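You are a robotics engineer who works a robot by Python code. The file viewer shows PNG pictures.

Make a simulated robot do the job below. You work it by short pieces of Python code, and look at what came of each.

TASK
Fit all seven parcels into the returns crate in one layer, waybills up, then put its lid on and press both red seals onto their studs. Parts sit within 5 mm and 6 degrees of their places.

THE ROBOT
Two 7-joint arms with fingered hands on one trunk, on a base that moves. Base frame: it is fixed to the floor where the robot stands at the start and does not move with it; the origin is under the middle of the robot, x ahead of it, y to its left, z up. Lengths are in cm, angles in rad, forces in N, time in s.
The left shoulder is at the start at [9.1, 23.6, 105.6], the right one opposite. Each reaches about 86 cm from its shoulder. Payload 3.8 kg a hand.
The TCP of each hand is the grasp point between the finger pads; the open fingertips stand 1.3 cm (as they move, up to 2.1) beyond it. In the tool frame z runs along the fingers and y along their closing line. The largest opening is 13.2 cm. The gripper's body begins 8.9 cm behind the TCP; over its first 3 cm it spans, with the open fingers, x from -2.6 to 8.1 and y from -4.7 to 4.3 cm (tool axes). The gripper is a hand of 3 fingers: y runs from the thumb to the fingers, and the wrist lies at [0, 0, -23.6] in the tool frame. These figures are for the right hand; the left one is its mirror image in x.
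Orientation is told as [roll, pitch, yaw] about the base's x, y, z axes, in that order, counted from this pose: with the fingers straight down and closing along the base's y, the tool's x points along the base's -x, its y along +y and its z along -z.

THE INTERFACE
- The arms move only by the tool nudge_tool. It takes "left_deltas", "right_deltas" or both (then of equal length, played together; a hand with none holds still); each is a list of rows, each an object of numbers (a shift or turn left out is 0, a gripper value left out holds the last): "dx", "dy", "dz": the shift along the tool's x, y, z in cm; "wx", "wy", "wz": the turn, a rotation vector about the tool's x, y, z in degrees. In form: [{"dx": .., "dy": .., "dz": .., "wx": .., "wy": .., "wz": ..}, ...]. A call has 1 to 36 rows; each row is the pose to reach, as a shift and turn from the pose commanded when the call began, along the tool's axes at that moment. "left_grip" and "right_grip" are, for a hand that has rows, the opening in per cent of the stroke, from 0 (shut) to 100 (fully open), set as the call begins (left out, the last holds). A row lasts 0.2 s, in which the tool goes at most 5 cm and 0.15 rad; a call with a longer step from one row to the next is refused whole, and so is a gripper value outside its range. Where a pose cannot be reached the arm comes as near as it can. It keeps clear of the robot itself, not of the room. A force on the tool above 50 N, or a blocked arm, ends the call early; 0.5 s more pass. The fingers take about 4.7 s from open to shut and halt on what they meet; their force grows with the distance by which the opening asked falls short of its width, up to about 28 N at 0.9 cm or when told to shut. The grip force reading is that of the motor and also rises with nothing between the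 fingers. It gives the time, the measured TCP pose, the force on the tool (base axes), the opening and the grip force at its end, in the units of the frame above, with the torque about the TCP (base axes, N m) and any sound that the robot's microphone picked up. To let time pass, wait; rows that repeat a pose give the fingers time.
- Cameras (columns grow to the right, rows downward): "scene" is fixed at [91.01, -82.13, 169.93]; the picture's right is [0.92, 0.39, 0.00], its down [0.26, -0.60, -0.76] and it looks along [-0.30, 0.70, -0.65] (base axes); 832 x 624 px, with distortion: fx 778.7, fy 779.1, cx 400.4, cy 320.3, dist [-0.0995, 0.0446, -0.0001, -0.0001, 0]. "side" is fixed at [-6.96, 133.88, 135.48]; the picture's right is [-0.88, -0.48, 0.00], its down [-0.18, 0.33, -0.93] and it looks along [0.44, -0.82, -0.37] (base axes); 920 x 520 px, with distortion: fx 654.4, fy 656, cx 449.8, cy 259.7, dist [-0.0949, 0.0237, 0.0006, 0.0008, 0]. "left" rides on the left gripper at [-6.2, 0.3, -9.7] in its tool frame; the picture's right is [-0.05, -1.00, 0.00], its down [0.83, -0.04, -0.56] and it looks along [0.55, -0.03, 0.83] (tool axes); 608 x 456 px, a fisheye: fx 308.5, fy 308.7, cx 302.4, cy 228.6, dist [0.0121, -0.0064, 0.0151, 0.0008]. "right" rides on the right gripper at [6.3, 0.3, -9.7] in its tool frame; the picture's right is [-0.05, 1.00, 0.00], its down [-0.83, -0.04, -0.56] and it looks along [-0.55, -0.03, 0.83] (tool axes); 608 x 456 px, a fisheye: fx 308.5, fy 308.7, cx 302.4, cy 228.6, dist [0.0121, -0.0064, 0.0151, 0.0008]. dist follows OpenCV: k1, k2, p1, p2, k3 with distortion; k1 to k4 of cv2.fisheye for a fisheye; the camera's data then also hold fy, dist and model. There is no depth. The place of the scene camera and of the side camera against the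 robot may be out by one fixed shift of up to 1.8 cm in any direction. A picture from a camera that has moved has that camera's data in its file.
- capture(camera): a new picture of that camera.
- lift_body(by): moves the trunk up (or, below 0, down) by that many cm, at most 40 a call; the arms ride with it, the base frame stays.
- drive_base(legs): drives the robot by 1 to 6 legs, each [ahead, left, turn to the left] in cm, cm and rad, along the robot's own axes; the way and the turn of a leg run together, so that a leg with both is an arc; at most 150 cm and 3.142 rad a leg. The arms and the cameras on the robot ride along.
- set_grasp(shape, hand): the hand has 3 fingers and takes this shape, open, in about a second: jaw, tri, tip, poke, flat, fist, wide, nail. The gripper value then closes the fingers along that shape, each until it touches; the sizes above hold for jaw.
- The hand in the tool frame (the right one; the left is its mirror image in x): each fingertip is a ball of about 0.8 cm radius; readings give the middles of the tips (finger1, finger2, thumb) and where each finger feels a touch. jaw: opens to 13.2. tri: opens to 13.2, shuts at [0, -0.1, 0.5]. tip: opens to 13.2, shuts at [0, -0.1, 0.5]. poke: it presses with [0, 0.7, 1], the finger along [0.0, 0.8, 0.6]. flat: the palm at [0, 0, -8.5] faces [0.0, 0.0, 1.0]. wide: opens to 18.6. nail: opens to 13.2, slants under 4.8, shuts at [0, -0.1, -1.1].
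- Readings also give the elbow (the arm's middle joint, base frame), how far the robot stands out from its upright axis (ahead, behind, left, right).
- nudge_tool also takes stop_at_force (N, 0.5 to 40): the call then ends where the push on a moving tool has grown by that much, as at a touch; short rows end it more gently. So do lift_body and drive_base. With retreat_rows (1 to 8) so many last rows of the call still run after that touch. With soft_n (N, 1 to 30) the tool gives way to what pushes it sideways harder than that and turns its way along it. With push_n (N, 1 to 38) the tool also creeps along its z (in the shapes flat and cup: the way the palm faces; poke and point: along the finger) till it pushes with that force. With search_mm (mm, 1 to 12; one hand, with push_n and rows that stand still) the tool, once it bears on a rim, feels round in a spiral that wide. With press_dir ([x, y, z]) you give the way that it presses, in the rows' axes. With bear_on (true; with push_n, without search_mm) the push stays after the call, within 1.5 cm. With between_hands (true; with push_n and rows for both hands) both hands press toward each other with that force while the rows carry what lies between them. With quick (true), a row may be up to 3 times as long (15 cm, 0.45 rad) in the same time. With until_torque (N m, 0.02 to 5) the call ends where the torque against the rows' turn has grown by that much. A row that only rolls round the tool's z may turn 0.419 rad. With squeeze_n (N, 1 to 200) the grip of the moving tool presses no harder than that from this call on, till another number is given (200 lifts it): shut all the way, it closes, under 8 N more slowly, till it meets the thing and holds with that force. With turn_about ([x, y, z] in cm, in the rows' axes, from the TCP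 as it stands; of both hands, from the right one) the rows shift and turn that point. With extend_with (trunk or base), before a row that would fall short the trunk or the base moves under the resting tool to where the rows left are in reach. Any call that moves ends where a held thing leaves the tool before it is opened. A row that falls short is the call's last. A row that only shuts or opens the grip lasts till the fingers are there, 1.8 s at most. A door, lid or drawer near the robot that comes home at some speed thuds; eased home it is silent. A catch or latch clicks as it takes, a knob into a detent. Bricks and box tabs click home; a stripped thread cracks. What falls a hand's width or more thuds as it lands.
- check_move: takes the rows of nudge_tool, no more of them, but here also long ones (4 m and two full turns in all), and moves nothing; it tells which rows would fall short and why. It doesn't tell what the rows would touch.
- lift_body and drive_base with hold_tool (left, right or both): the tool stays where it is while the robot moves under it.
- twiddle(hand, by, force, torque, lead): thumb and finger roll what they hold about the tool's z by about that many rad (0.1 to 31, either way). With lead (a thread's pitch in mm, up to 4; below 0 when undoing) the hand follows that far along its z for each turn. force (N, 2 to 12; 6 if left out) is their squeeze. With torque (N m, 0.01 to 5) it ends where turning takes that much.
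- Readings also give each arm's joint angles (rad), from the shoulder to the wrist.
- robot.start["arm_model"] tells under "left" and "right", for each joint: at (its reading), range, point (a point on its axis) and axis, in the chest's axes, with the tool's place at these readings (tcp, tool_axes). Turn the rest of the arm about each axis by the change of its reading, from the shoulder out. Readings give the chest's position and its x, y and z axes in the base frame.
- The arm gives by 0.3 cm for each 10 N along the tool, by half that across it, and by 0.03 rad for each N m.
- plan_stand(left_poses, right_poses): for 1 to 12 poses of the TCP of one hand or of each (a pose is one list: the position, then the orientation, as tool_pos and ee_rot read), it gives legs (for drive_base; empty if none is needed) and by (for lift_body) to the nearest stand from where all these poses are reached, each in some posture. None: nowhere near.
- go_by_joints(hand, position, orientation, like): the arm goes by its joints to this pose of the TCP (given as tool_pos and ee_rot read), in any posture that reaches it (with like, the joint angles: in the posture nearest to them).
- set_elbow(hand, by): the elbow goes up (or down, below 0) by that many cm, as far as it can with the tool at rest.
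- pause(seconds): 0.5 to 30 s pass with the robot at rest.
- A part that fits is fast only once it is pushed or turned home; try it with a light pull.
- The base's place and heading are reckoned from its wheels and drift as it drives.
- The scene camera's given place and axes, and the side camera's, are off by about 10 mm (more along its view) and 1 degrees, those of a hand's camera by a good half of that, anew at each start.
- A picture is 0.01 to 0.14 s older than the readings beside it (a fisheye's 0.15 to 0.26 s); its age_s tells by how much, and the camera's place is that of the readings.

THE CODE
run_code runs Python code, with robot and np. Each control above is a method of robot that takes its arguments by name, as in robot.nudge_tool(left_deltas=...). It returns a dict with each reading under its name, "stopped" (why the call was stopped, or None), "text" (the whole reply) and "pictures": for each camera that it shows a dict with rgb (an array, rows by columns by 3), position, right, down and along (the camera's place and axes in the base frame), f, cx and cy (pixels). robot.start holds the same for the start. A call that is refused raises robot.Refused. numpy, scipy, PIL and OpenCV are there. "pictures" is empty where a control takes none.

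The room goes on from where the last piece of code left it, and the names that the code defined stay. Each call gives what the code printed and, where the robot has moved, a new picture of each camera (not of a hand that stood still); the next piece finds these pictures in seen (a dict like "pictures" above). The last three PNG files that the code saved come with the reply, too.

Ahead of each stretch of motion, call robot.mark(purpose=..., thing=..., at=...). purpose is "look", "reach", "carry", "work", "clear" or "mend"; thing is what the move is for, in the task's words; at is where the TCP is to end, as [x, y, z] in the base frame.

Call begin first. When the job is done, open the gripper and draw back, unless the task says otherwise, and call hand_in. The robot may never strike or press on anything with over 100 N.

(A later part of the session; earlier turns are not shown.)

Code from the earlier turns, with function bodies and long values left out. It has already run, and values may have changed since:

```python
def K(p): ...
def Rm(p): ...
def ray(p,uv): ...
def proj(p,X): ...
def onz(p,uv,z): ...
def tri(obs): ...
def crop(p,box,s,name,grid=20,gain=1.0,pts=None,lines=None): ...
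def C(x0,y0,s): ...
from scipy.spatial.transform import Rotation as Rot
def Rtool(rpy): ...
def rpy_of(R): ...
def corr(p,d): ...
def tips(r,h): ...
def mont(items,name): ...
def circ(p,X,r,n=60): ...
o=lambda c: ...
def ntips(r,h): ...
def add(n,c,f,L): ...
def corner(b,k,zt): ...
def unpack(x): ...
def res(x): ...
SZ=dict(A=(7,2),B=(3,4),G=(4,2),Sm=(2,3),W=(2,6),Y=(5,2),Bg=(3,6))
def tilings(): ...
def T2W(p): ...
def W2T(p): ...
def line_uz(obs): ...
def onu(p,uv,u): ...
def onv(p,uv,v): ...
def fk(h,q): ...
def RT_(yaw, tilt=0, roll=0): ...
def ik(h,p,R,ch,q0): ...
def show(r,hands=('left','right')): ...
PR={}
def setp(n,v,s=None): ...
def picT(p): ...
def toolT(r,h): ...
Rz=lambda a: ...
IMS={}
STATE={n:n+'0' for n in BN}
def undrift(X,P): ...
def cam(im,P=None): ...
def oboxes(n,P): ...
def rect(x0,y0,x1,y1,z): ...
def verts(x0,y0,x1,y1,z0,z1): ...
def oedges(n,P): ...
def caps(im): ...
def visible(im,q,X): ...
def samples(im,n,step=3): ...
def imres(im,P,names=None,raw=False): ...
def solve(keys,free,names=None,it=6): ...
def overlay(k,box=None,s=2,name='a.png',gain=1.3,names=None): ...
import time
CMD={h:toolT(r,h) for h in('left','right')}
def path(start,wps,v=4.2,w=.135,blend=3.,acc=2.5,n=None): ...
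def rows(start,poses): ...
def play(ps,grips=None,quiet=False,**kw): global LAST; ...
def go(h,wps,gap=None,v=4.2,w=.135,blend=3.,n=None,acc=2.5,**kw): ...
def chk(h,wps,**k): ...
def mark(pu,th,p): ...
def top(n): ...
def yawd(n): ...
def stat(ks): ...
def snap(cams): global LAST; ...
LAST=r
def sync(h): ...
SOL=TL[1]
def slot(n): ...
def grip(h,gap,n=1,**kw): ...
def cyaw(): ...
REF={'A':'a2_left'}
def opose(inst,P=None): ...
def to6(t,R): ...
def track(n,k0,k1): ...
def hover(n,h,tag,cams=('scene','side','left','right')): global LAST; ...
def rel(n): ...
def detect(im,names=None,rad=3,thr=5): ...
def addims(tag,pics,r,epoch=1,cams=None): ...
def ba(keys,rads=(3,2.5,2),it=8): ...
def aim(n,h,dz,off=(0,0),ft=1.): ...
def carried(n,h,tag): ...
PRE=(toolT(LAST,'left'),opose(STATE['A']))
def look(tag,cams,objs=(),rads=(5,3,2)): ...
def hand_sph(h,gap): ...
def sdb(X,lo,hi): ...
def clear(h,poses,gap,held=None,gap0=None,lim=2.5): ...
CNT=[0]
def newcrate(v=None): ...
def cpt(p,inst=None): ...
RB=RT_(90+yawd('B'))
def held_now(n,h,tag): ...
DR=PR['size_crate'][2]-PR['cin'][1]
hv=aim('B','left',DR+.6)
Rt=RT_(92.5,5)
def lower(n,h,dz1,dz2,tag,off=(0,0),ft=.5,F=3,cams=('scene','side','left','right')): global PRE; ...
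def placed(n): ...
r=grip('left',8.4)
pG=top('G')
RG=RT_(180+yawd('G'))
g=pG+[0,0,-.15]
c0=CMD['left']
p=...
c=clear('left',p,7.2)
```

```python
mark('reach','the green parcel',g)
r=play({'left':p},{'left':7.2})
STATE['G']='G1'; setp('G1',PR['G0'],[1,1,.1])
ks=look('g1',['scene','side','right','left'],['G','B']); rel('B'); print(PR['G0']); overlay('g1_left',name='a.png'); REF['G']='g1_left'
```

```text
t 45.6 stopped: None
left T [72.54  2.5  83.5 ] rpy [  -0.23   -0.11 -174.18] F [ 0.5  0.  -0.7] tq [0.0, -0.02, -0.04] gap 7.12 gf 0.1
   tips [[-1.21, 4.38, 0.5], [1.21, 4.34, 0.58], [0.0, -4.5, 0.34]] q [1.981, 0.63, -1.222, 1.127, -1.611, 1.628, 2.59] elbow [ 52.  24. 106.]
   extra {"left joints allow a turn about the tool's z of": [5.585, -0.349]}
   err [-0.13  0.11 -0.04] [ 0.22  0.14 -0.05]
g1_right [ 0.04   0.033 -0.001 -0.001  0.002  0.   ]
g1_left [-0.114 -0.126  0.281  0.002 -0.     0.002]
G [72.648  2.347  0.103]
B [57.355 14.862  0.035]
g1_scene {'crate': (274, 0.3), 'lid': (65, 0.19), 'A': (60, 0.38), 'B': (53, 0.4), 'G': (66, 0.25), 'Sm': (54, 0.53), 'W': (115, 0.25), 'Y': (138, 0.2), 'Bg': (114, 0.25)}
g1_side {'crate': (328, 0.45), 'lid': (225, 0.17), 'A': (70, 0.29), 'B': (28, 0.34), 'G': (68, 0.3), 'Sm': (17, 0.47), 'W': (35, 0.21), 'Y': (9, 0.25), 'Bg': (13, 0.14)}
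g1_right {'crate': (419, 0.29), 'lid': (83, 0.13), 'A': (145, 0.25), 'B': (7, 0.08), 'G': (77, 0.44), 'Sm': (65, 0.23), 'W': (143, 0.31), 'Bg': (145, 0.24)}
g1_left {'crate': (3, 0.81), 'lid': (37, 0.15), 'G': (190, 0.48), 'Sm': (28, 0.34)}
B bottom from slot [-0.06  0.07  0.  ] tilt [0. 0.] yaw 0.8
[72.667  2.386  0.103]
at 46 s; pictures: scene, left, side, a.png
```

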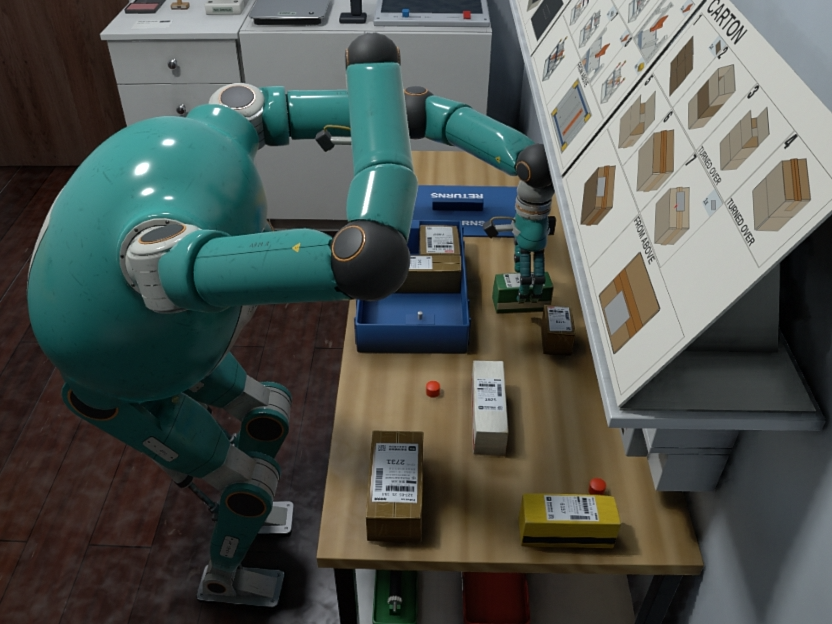

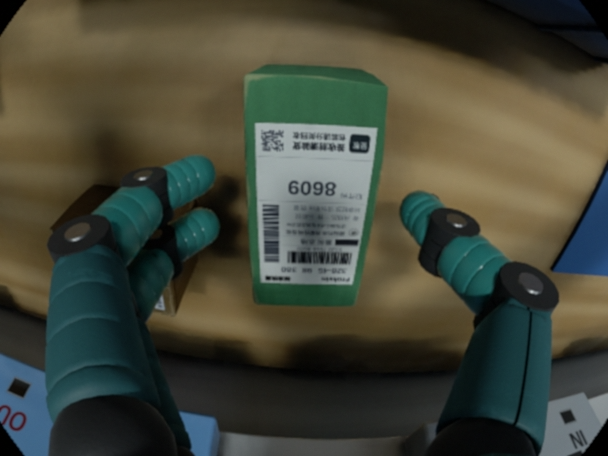

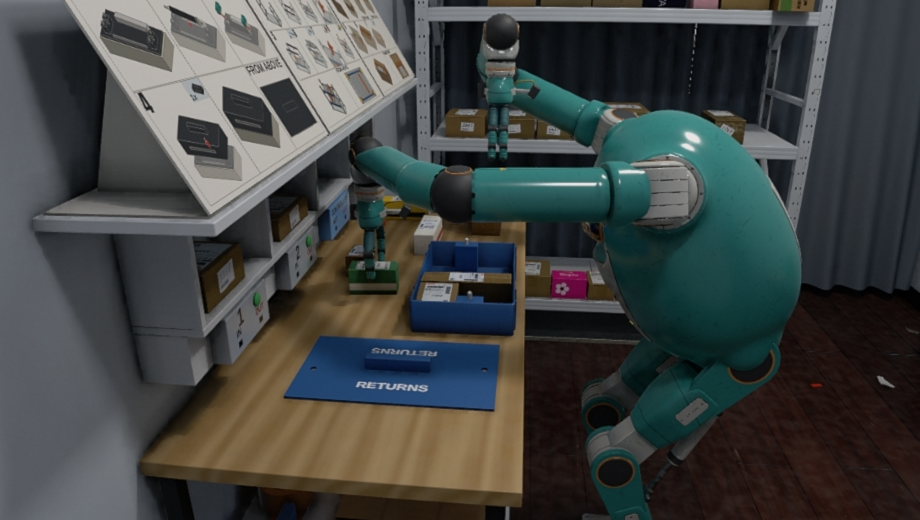

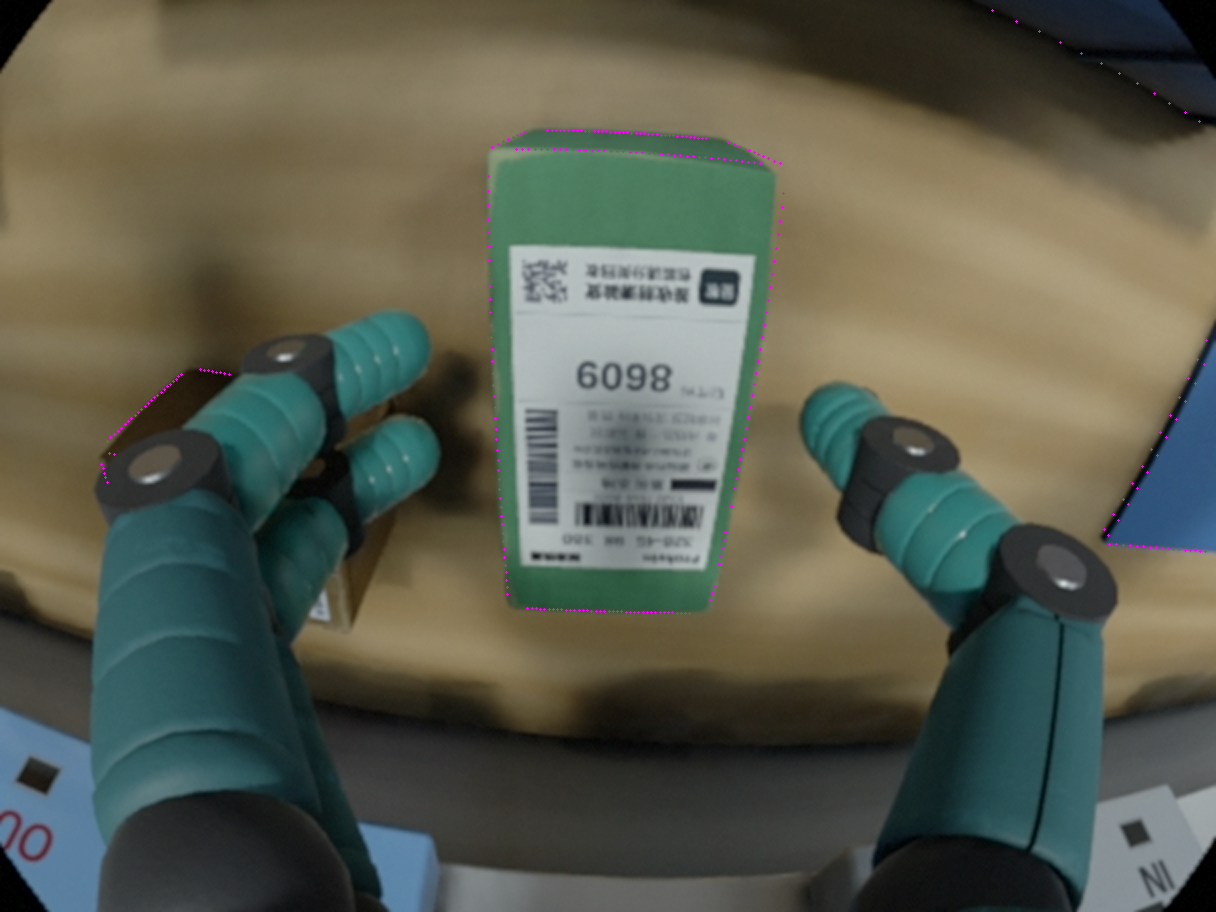

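```python
c0=CMD['left']; w=(c0[0]+[.2,0,-.3],c0[1])
r=play({'left':[w]},{'left':0},squeeze_n=14,quiet=True)
if r['left_finger_force']<12: r=grip('left',0,quiet=True)
show(r,['left'])
def held_now(n,h,tag):
    pics,_=snap([h]); inst=n+'_h'+tag; STATE[n]=inst; addims(tag,pics,LAST); k=tag+'_'+h; PR['img_'+k]=PR['img_'+REF[n]].copy()
    tc,Rc_=track(n,REF[n],k); q=cam(IMS[k]); setp(inst,to6(q['position']+Rm(q).T@tc,Rm(q).T@Rc_),[.3,.3,.3,.01,.01,.02]); print(PR[inst])
held_now('G','left','g2')
hv=aim('G','left',DR+.8,(-.12,0)); g=CMD['left'][0]
p=path(CMD['left'],[(g+[-.3,.2,1.6],RG),([69,5.5,85.9],RT_(158)),([66.8,9,90],RT_(132)),([62,12,93],RT_(112)),(hv[0]+[1.5,0,2.2],hv[1]),hv],v=3.2,blend=1.3)
c=clear('left',p,4.5,'G'); t_=robot.check_move(left_deltas=rows(CMD['left'],p))['text']; print(t_)
if 4.2<r['left_finger_gap']<4.9 and min(v[0] for k,v in c.items() if k[1]!='table')>.55 and 'every row' in t_:
    mark('carry','the green parcel',hv[0]-[0,0,4.6])
    r=play({'left':p})
    ks,T0=hover('G','left','g3')
    overlay('g3_left',name='a.png',gain=1.6); overlay('g3_right',(400,20,608,200),6,name='b.png'); overlay('g3_side',(390,220,540,340),7,name='c.png',gain=1.6)
```

```text
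t 47.0 stopped: None
left T [72.65  2.37 83.43] rpy [  -0.29   -0.11 -174.24] F [0.3 0.4 0.1] tq [0.01, -0.02, 0.0] gap 4.48 gf 14.0
   tips [[-1.2, 3.03, 0.58], [1.24, 3.13, 0.49], [-0.11, -3.16, 0.38]] q [1.979, 0.625, -1.223, 1.115, -1.616, 1.623, 2.581] elbow [ 52.  24. 106.]
   extra {'left_mean force': [0.03, 0.18, -0.01], 'left_touch': [[-1.16, 2.46, 0.6], [1.23, 2.44, 0.48], [-0.03, -2.54, 0.34]], 'right_mean force': [0.03, 0.05, -0.09], "left joints allow a turn about the tool's z of": [5.585, -0.349]}
track 193 res 0.1 shift [-0.413  0.028  0.471] turn [-0.    0.11 -0.12]
[72.262  2.397 78.331  0.001  0.001  0.1  ]
21 rows; clearances {('fing', 'Sm'): (2.25, 0.25), ('held', 'table'): (0.57, 0.25), ('hand', 'shelf'): (0.99, 6.5), ('held', 'crate'): (-0.17, 7), ('held', 'A'): (0.48, 7), ('held', 'B'): (0.46, 7.25), ('held', 'stud'): (1.21, 21)}
every row is in reach
left fingertips at the last pose, as now bent (base frame): [[37.6, 27.2, 89.8], [39.9, 28.0, 89.9], [36.3, 33.3, 90.0]]
at 47 s; pictures: scene, left, side
```

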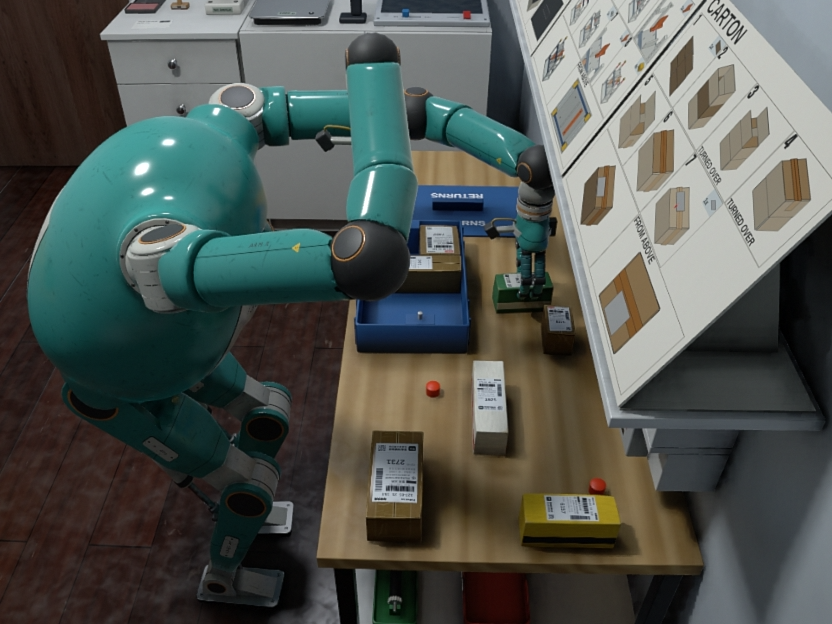

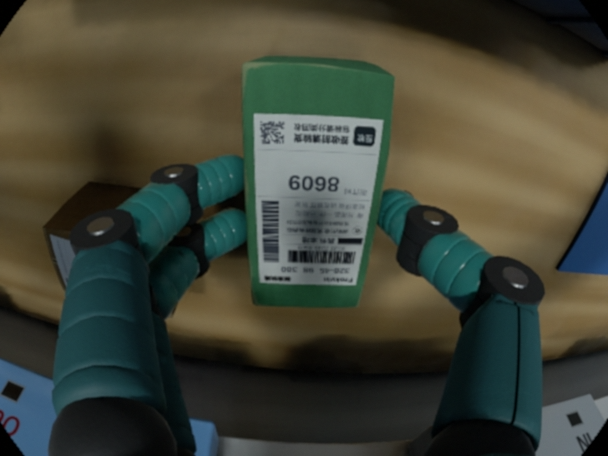

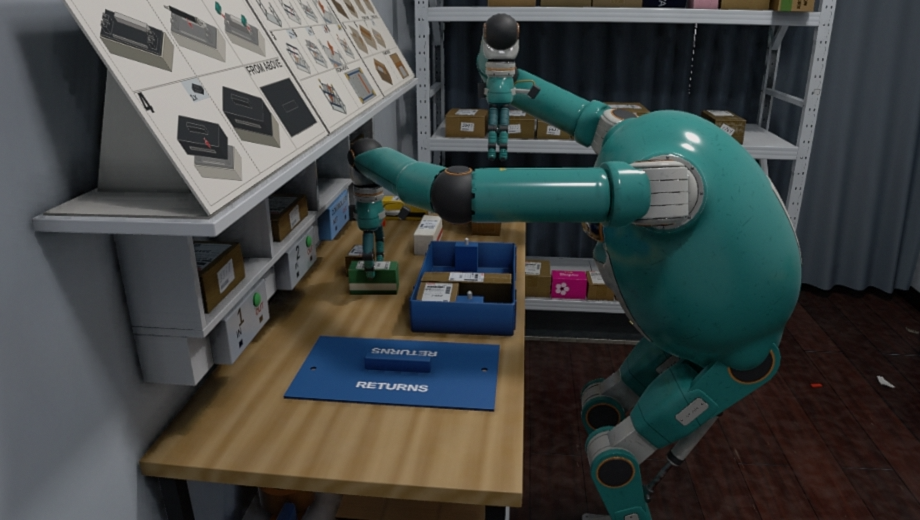

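```python
_snap0=snap
def snap(cams):
    time.sleep(.7); return _snap0(cams)
PR[STATE['G']][:3]=[72.62,2.38,78.06]
hv=aim('G','left',DR+.8,(-.12,0)); g=CMD['left'][0]
p=path(CMD['left'],[(g+[-.2,.2,1.5],RT_(184,1)),([70.3,5,85.8],RT_(165,7)),([69,8,91.3],RT_(142,9)),([62,12,93.2],RT_(115,3)),(hv[0]+[1.5,0,2.2],hv[1]),hv],v=3.2,blend=1.3)
c=clear('left',p,4.5,'G'); t_=robot.check_move(left_deltas=rows(CMD['left'],p))['text']; print(t_)
if min(v[0] for k,v in c.items() if k[1]!='table')>.7 and 'every row' in t_:
    mark('carry','the green parcel',hv[0]-[0,0,4.6])
    r=play({'left':p})
    ks,T0=hover('G','left','g3')
    overlay('g3_left',name='a.png',gain=1.6); overlay('g3_right',(400,20,608,200),6,name='b.png'); overlay('g3_side',(390,220,540,340),7,name='c.png',gain=1.6)
```

```text
21 rows; clearances {('fing', 'Sm'): (2.23, 0.25), ('held', 'table'): (0.26, 0.25), ('hand', 'shelf'): (1.68, 2), ('held', 'crate'): (0.8, 21), ('held', 'stud'): (1.21, 21)}
every row is in reach
left fingertips at the last pose, as now bent (base frame): [[37.3, 27.1, 90.0], [39.5, 27.9, 90.1], [35.9, 33.2, 90.2]]
t 51.9 stopped: None
left T [45.79 14.53 90.63] rpy [  -0.23   -0.17 -178.53] F [ 0.  -0.2 -0.5] tq [0.01, 0.0, -0.02] gap 4.42 gf 13.9
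   tips [[-1.06, 3.02, 0.43], [1.27, 3.04, 0.57], [-0.02, -3.07, 0.38]] q [2.539, 1.414, -1.766, 2.419, -1.206, 1.318, 3.012] elbow [ 38.  43. 121.]
   extra {'left_touch': [[-1.15, 2.52, 0.51], [1.18, 2.49, 0.49], [0.05, -2.41, 0.38]], "left joints allow a turn about the tool's z of": [6.109, 0.0]}
   err [-0.06 -0.01  0.06] [0.27 0.23 0.09]
track 193 res 0.13 shift [-0.416 -0.1    0.512] turn [ 0.3  -0.24 -0.19]
img [ 0.118 -0.173  0.083 -0.001  0.     0.003]
G bottom from slot [-0.1  -0.11  6.95] tilt [ 0.32 -0.28] yaw 0.24
G bottom from slot [-0.11 -0.12  6.94] tilt [ 0.34 -0.25] yaw 0.34
g3_scene {'crate': (284, 0.33), 'lid': (117, 0.2), 'A': (60, 0.38), 'B': (53, 0.5), 'Sm': (62, 0.54), 'W': (115, 0.27), 'Y': (137, 0.2), 'Bg': (114, 0.25)}
g3_side {'crate': (235, 0.42), 'lid': (226, 0.16), 'A': (37, 0.28), 'B': (28, 0.36), 'G': (65, 0.38), 'Sm': (49, 0.31), 'W': (45, 0.19), 'Y': (54, 0.26), 'Bg': (16, 0.39)}
g3_left {'crate': (275, 0.55), 'lid': (184, 0.2), 'A': (70, 0.45), 'B': (70, 0.25), 'W': (36, 0.43), 'G': (163, 0.35)}
g3_right {'crate': (320, 0.33), 'lid': (61, 0.11), 'A': (146, 0.25), 'B': (5, 0.1), 'G': (95, 0.28), 'Sm': (78, 0.26), 'W': (143, 0.29), 'Bg': (148, 0.26)}
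at 52 s; pictures: scene, left, side, a.png, b.png, c.png
```

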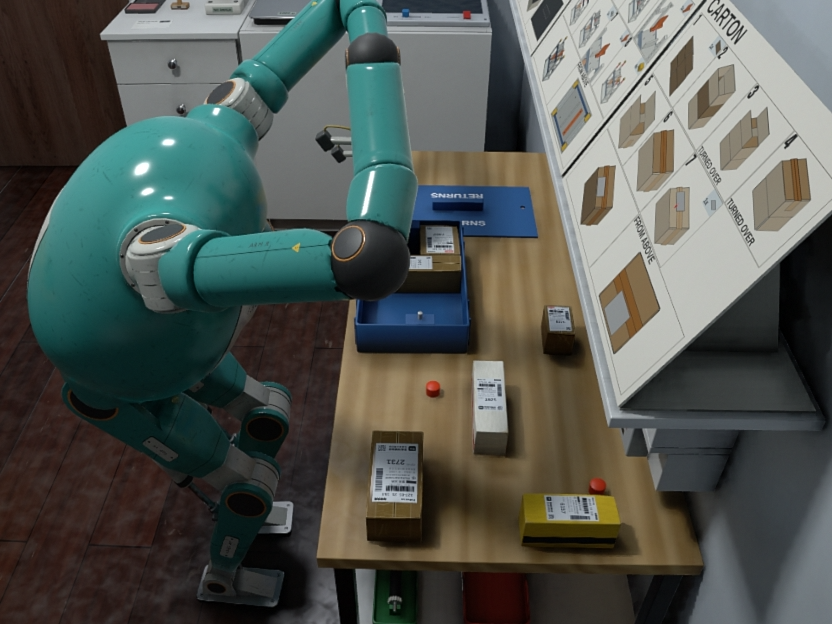

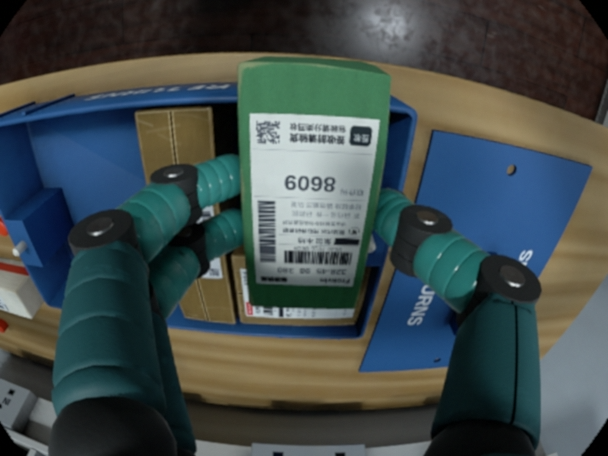

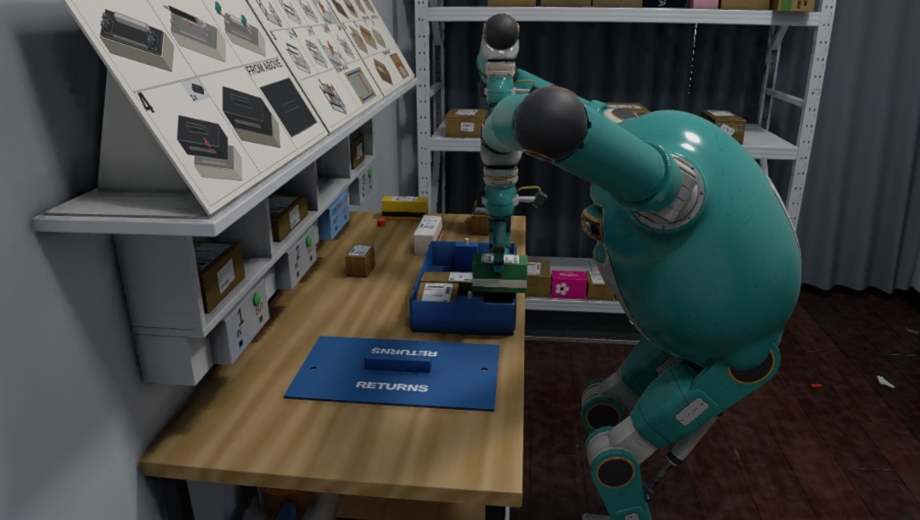

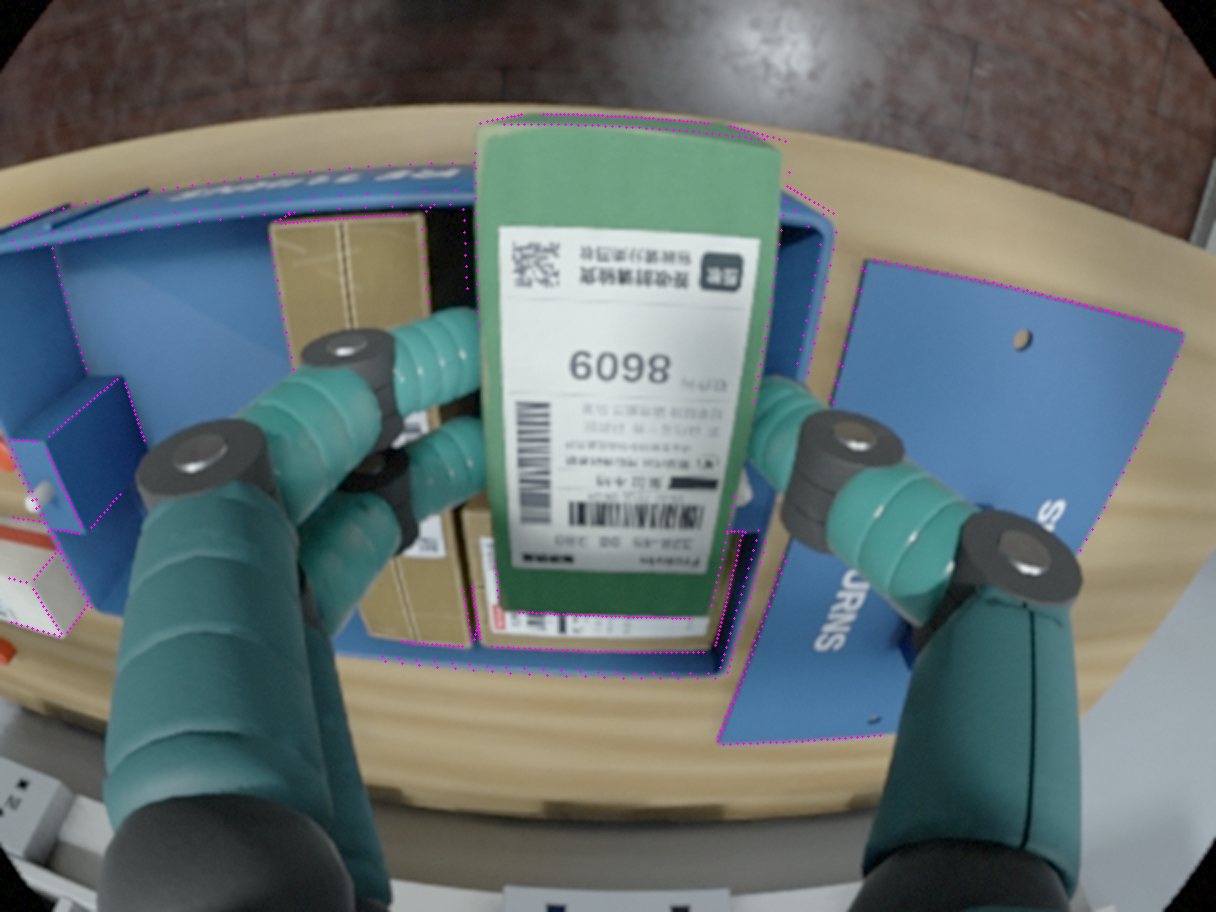

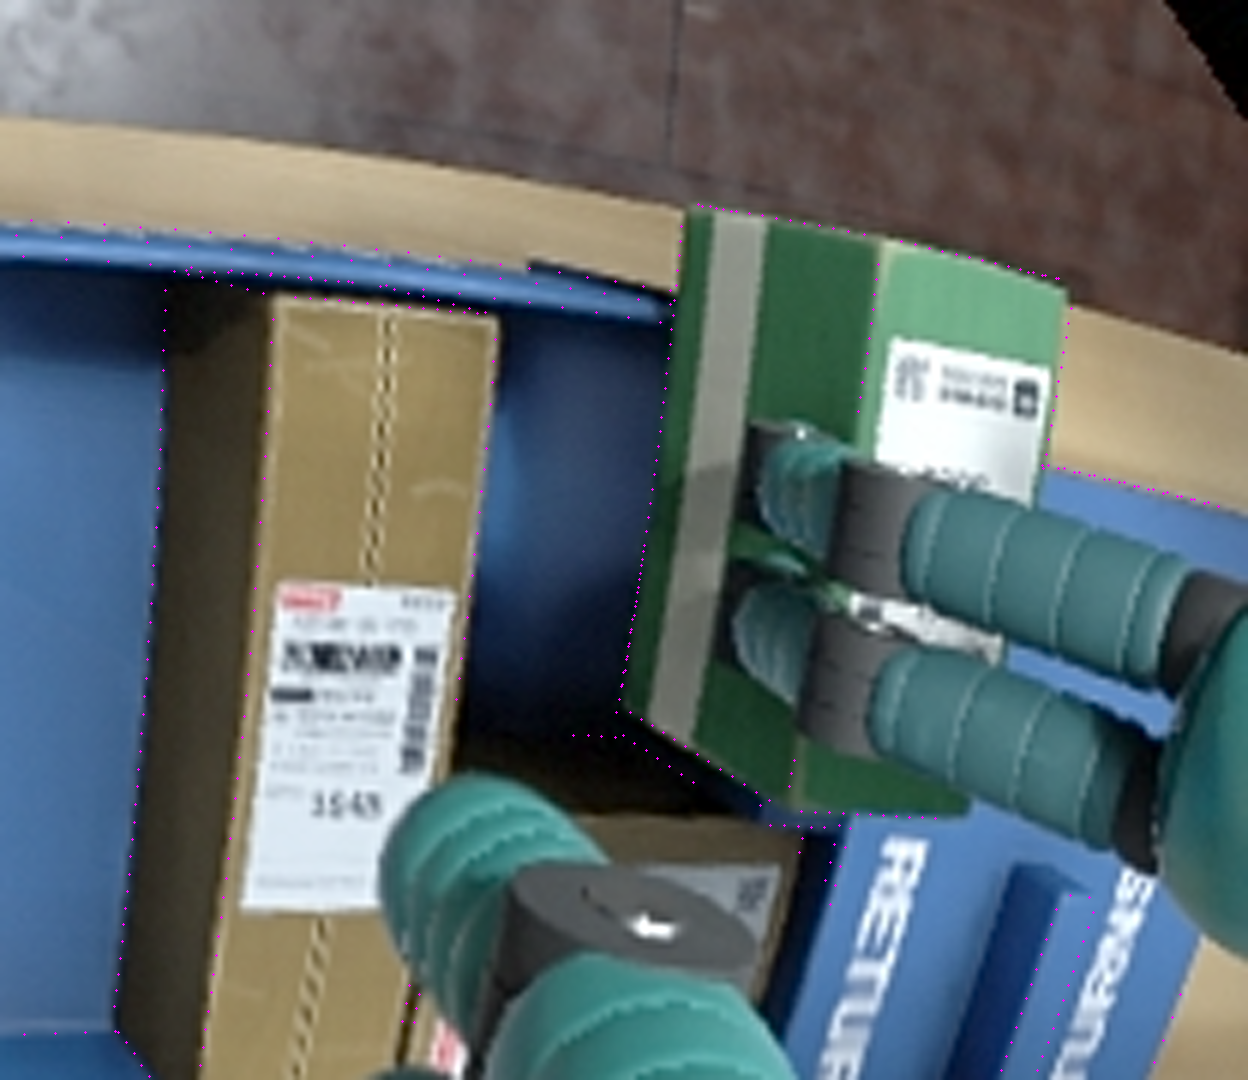

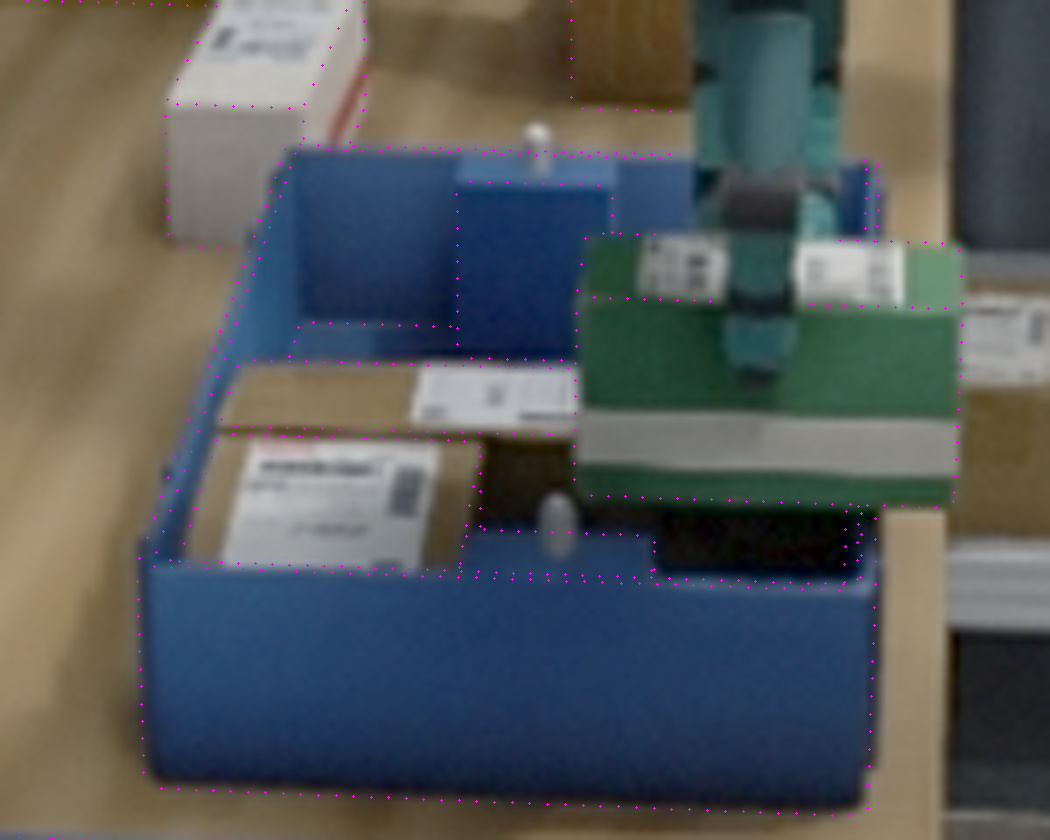

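```python
def aim(n,h,dz,off=(0,0),ft=1.,turn=0):
    t,R=opose(STATE[n]); v=to6(t,R); cy=PR[STATE['crate']][2]; k=int(np.round((v[5]-cy)/(np.pi/2)))+turn; yaw=cy+k*np.pi/2
    if n in SOL: assert tuple(SOL[n][2:])==(SZ[n][::-1] if k%2 else SZ[n]),'wrong way round'
    Rg=Rz(turn*np.pi/2)@Rot.from_rotvec([v[3]*(1-ft),v[4]*(1-ft),0]).as_matrix()@Rz(yaw-turn*np.pi/2); dR=Rg@R.T
    return slot(n)+[off[0],off[1],dz]+dR@(CMD[h][0]-t),dR@CMD[h][1]
hv=aim('G','left',DR+.7,(0,0),.5,-1); c0=CMD['left']
p=path(c0,[(c0[0]+[0,0,1.3],RT_(165)),(c0[0]+[0,0,1.3],RT_(110)),hv],v=3,blend=1)
c=clear('left',p,4.5,'G')
mark('carry','the green parcel',hv[0]-[0,0,4.6])
r=play({'left':p})
ks,T0=hover('G','left','g4')
overlay('g4_left',name='a.png',gain=1.6); overlay('g4_right',(400,20,608,200),6,name='b.png'); overlay('g4_side',(390,220,540,340),7,name='c.png',gain=1.6)
```

```text
14 rows; clearances {('held', 'crate'): (0.75, 14), ('held', 'stud'): (1.37, 0.25), ('held', 'A'): (1.54, 14)}
t 55.2 stopped: None
left T [45.77 14.25 90.62] rpy [ 0.34  0.06 91.27] F [ 0.  -0.2 -1.8] tq [0.02, -0.05, -0.02] gap 4.42 gf 13.9
   tips [[-1.06, 3.02, 0.43], [1.27, 3.04, 0.57], [-0.02, -3.07, 0.38]] q [2.407, 1.415, -1.611, 2.419, -1.222, 1.375, 1.464] elbow [ 39.  43. 119.]
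   extra {'left_touch': [[-1.24, 2.47, 0.51], [1.2, 2.51, 0.45], [0.07, -2.37, 0.38]], "left joints allow a turn about the tool's z of": [4.538, -1.571]}
   err [-0.08 -0.06  0.21] [-0.13  0.13  0.24]
track 193 res 0.11 shift [-0.416 -0.101  0.515] turn [ 0.27 -0.2  -0.21]
img [ 0.124 -0.082 -0.075 -0.001 -0.002  0.   ]
G bottom from slot [ 0.04 -0.2   6.67] tilt [-0.34  0.2 ] yaw -0.07
G bottom from slot [ 0.05 -0.16  6.7 ] tilt [-0.2   0.15] yaw 0.43
g4_scene {'crate': (283, 0.34), 'lid': (117, 0.19), 'A': (60, 0.36), 'B': (53, 0.61), 'Sm': (64, 0.53), 'W': (114, 0.26), 'Y': (137, 0.21), 'Bg': (114, 0.26)}
g4_side {'crate': (261, 0.45), 'lid': (226, 0.16), 'A': (46, 0.26), 'B': (28, 0.36), 'G': (49, 0.29), 'Sm': (49, 0.35), 'W': (45, 0.23), 'Y': (54, 0.26), 'Bg': (15, 0.19)}
g4_left {'crate': (360, 0.4), 'lid': (45, 0.44), 'A': (21, 0.26), 'B': (156, 0.33), 'Sm': (23, 0.32), 'W': (43, 0.34), 'Y': (2, 0.74), 'Bg': (23, 0.34), 'G': (155, 0.48)}
g4_right {'crate': (336, 0.31), 'lid': (34, 0.16), 'A': (144, 0.27), 'B': (4, 0.12), 'G': (95, 0.32), 'Sm': (77, 0.18), 'W': (143, 0.28), 'Bg': (146, 0.24)}
at 55 s; pictures: scene, left, side, a.png, b.png, c.png
```

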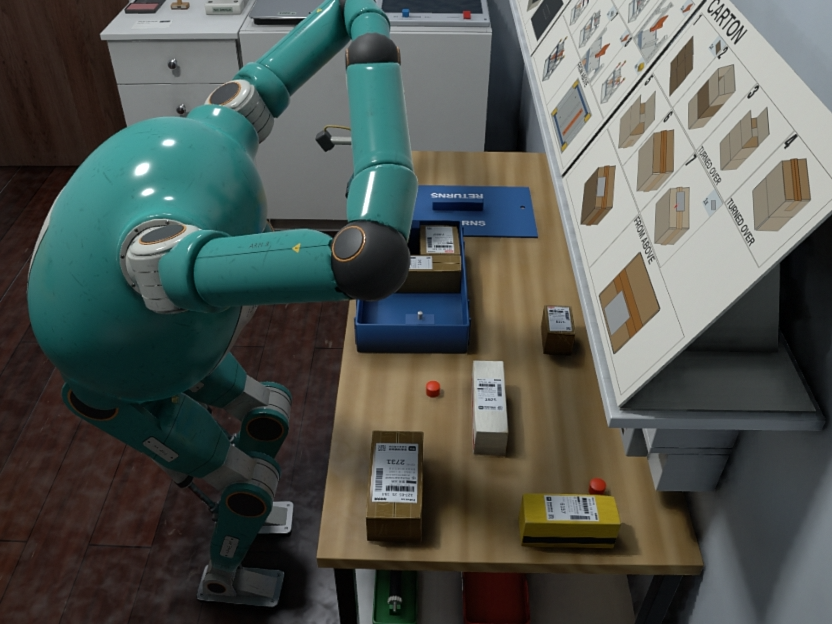

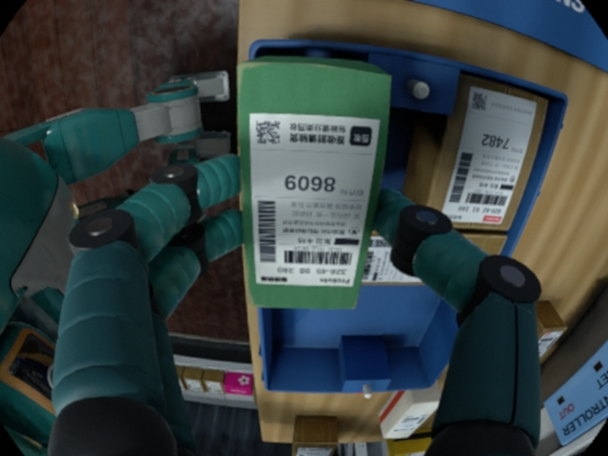

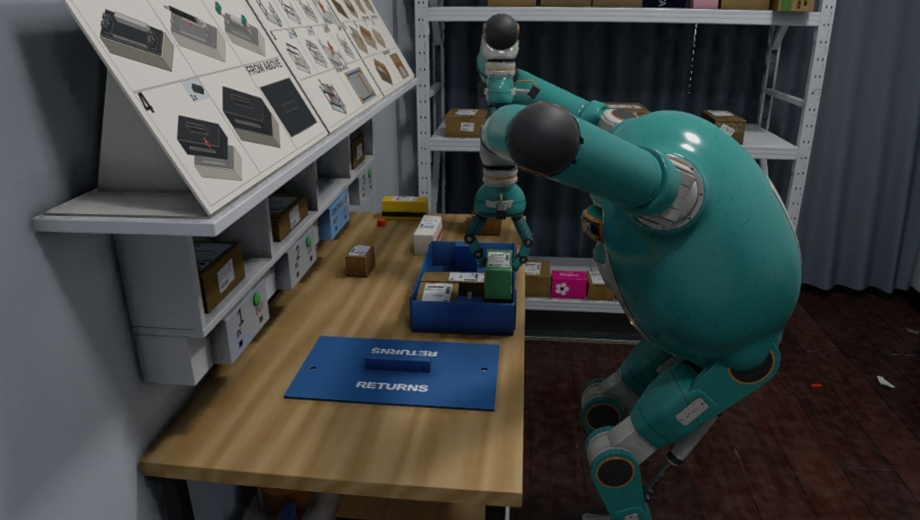

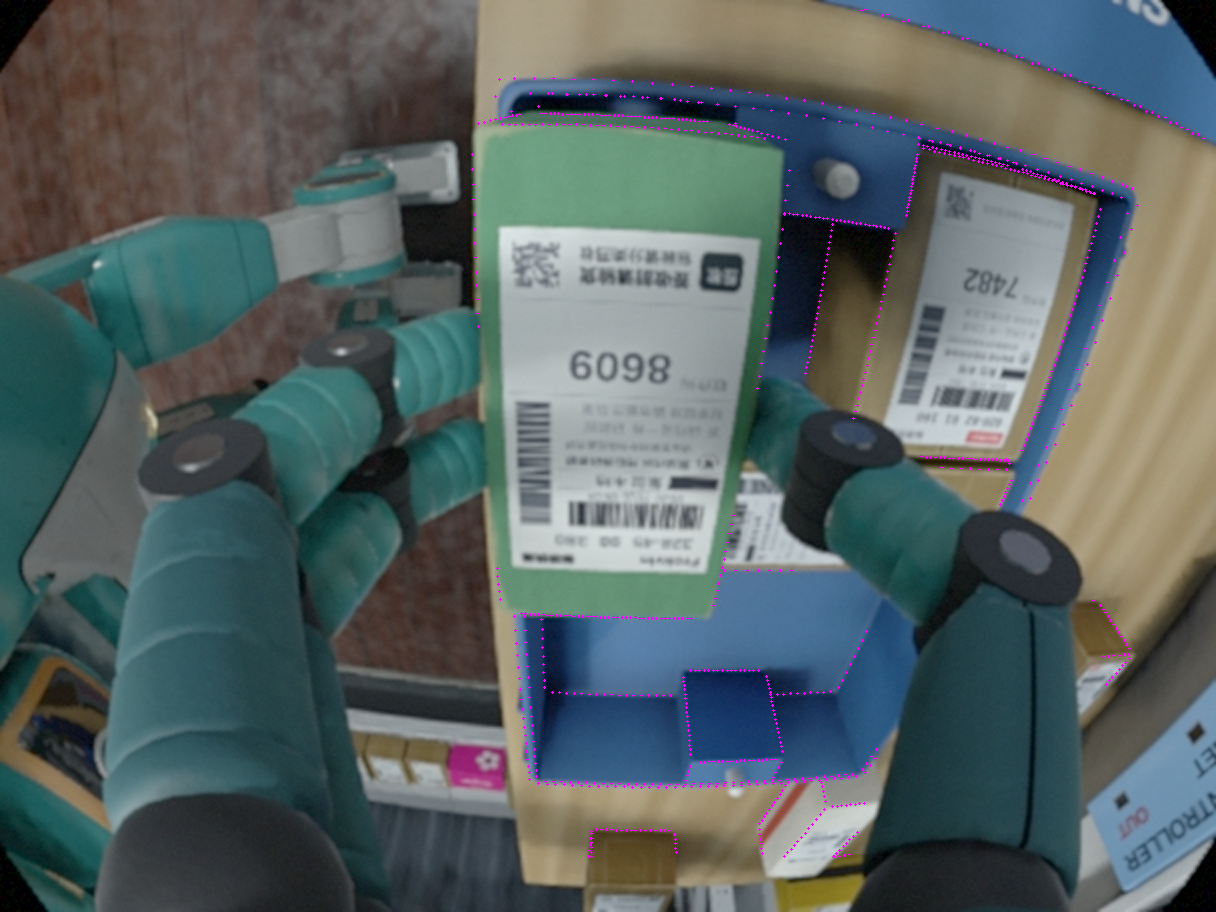

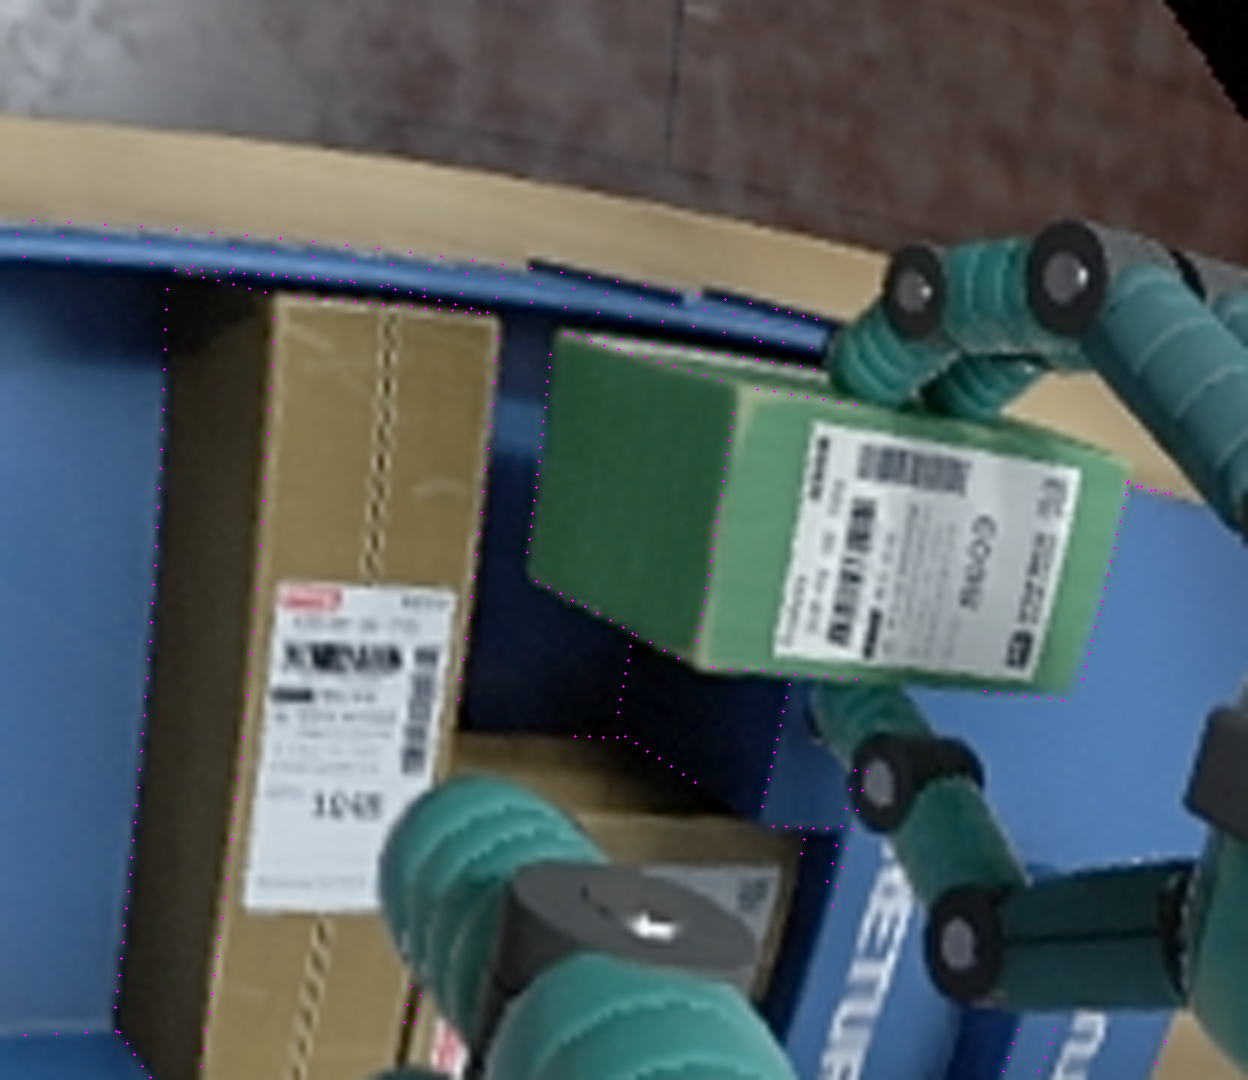

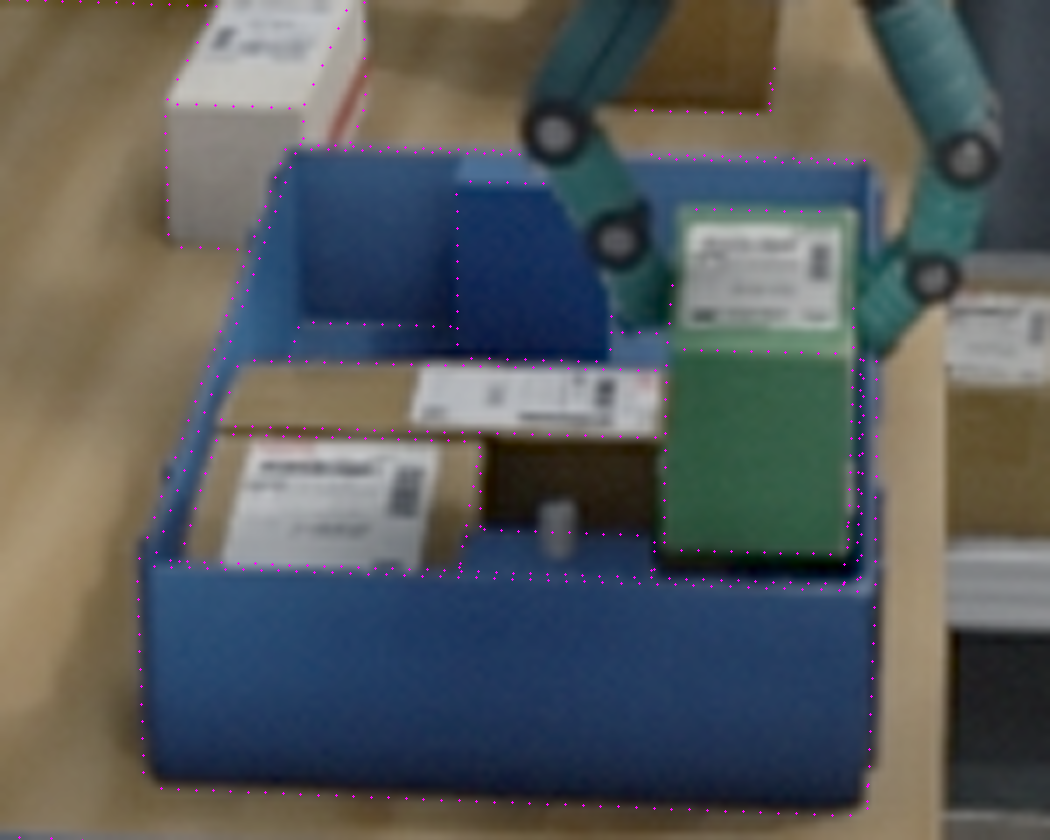

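```python
ks=lower('G','left',6.4,2.3,'g5',off=(0,-.08))
overlay('g5_left',name='a.png',gain=1.6); overlay('g5_right',(400,20,608,200),6,name='b.png')
```

```text
8 rows; clearances {('held', 'crate'): (0.34, 2), ('held', 'A'): (0.37, 8), ('fing', 'crate'): (0.09, 8)}
t 57.6 stopped: None
left T [45.75 14.39 86.03] rpy [ 0.17  0.   90.76] F [ 0.2 -0.1 -1. ] tq [0.01, 0.0, 0.04] gap 4.42 gf 14.0
   tips [[-1.06, 3.02, 0.43], [1.27, 3.04, 0.57], [-0.02, -3.07, 0.38]] q [2.32, 1.386, -1.684, 2.449, -1.368, 1.292, 1.499] elbow [ 40.  43. 117.]
   extra {'left_touch': [[-1.22, 2.47, 0.49], [1.2, 2.55, 0.49], [-0.05, -2.37, 0.35]], "left joints allow a turn about the tool's z of": [4.538, -1.396]}
   err [-0.04  0.    0.02] [-0.17  0.04  0.15]
G bottom from slot [ 0.05 -0.02  2.11] tilt [-0.14 -0.02] yaw -0.08
track 193 res 0.12 shift [-0.417 -0.101  0.516] turn [ 0.25 -0.18 -0.21]
img [ 0.162 -0.163  0.012 -0.    -0.001 -0.002]
G bottom from slot [ 0.03 -0.04  2.35] tilt [-0.37  0.28] yaw -0.68
G bottom from slot [ 0.04 -0.02  2.39] tilt [-0.35  0.27] yaw -0.32
g5_scene {'crate': (285, 0.32), 'lid': (117, 0.19), 'A': (58, 0.38), 'B': (53, 0.7), 'Sm': (63, 0.53), 'W': (115, 0.27), 'Y': (137, 0.21), 'Bg': (114, 0.26)}
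g5_side {'crate': (242, 0.44), 'lid': (226, 0.17), 'A': (36, 0.25), 'B': (28, 0.38), 'G': (30, 0.36), 'Sm': (48, 0.3), 'W': (45, 0.21), 'Y': (54, 0.27), 'Bg': (8, 0.28)}
g5_left {'crate': (332, 0.38), 'lid': (27, 0.61), 'A': (42, 0.44), 'B': (140, 0.45), 'Sm': (52, 0.79), 'W': (1, 0.51), 'G': (157, 0.34)}
g5_right {'crate': (304, 0.31), 'lid': (34, 0.15), 'A': (145, 0.27), 'B': (3, 0.13), 'G': (66, 0.35), 'Sm': (77, 0.21), 'W': (144, 0.29), 'Bg': (146, 0.24)}
at 58 s; pictures: scene, left, side, a.png, b.png
```

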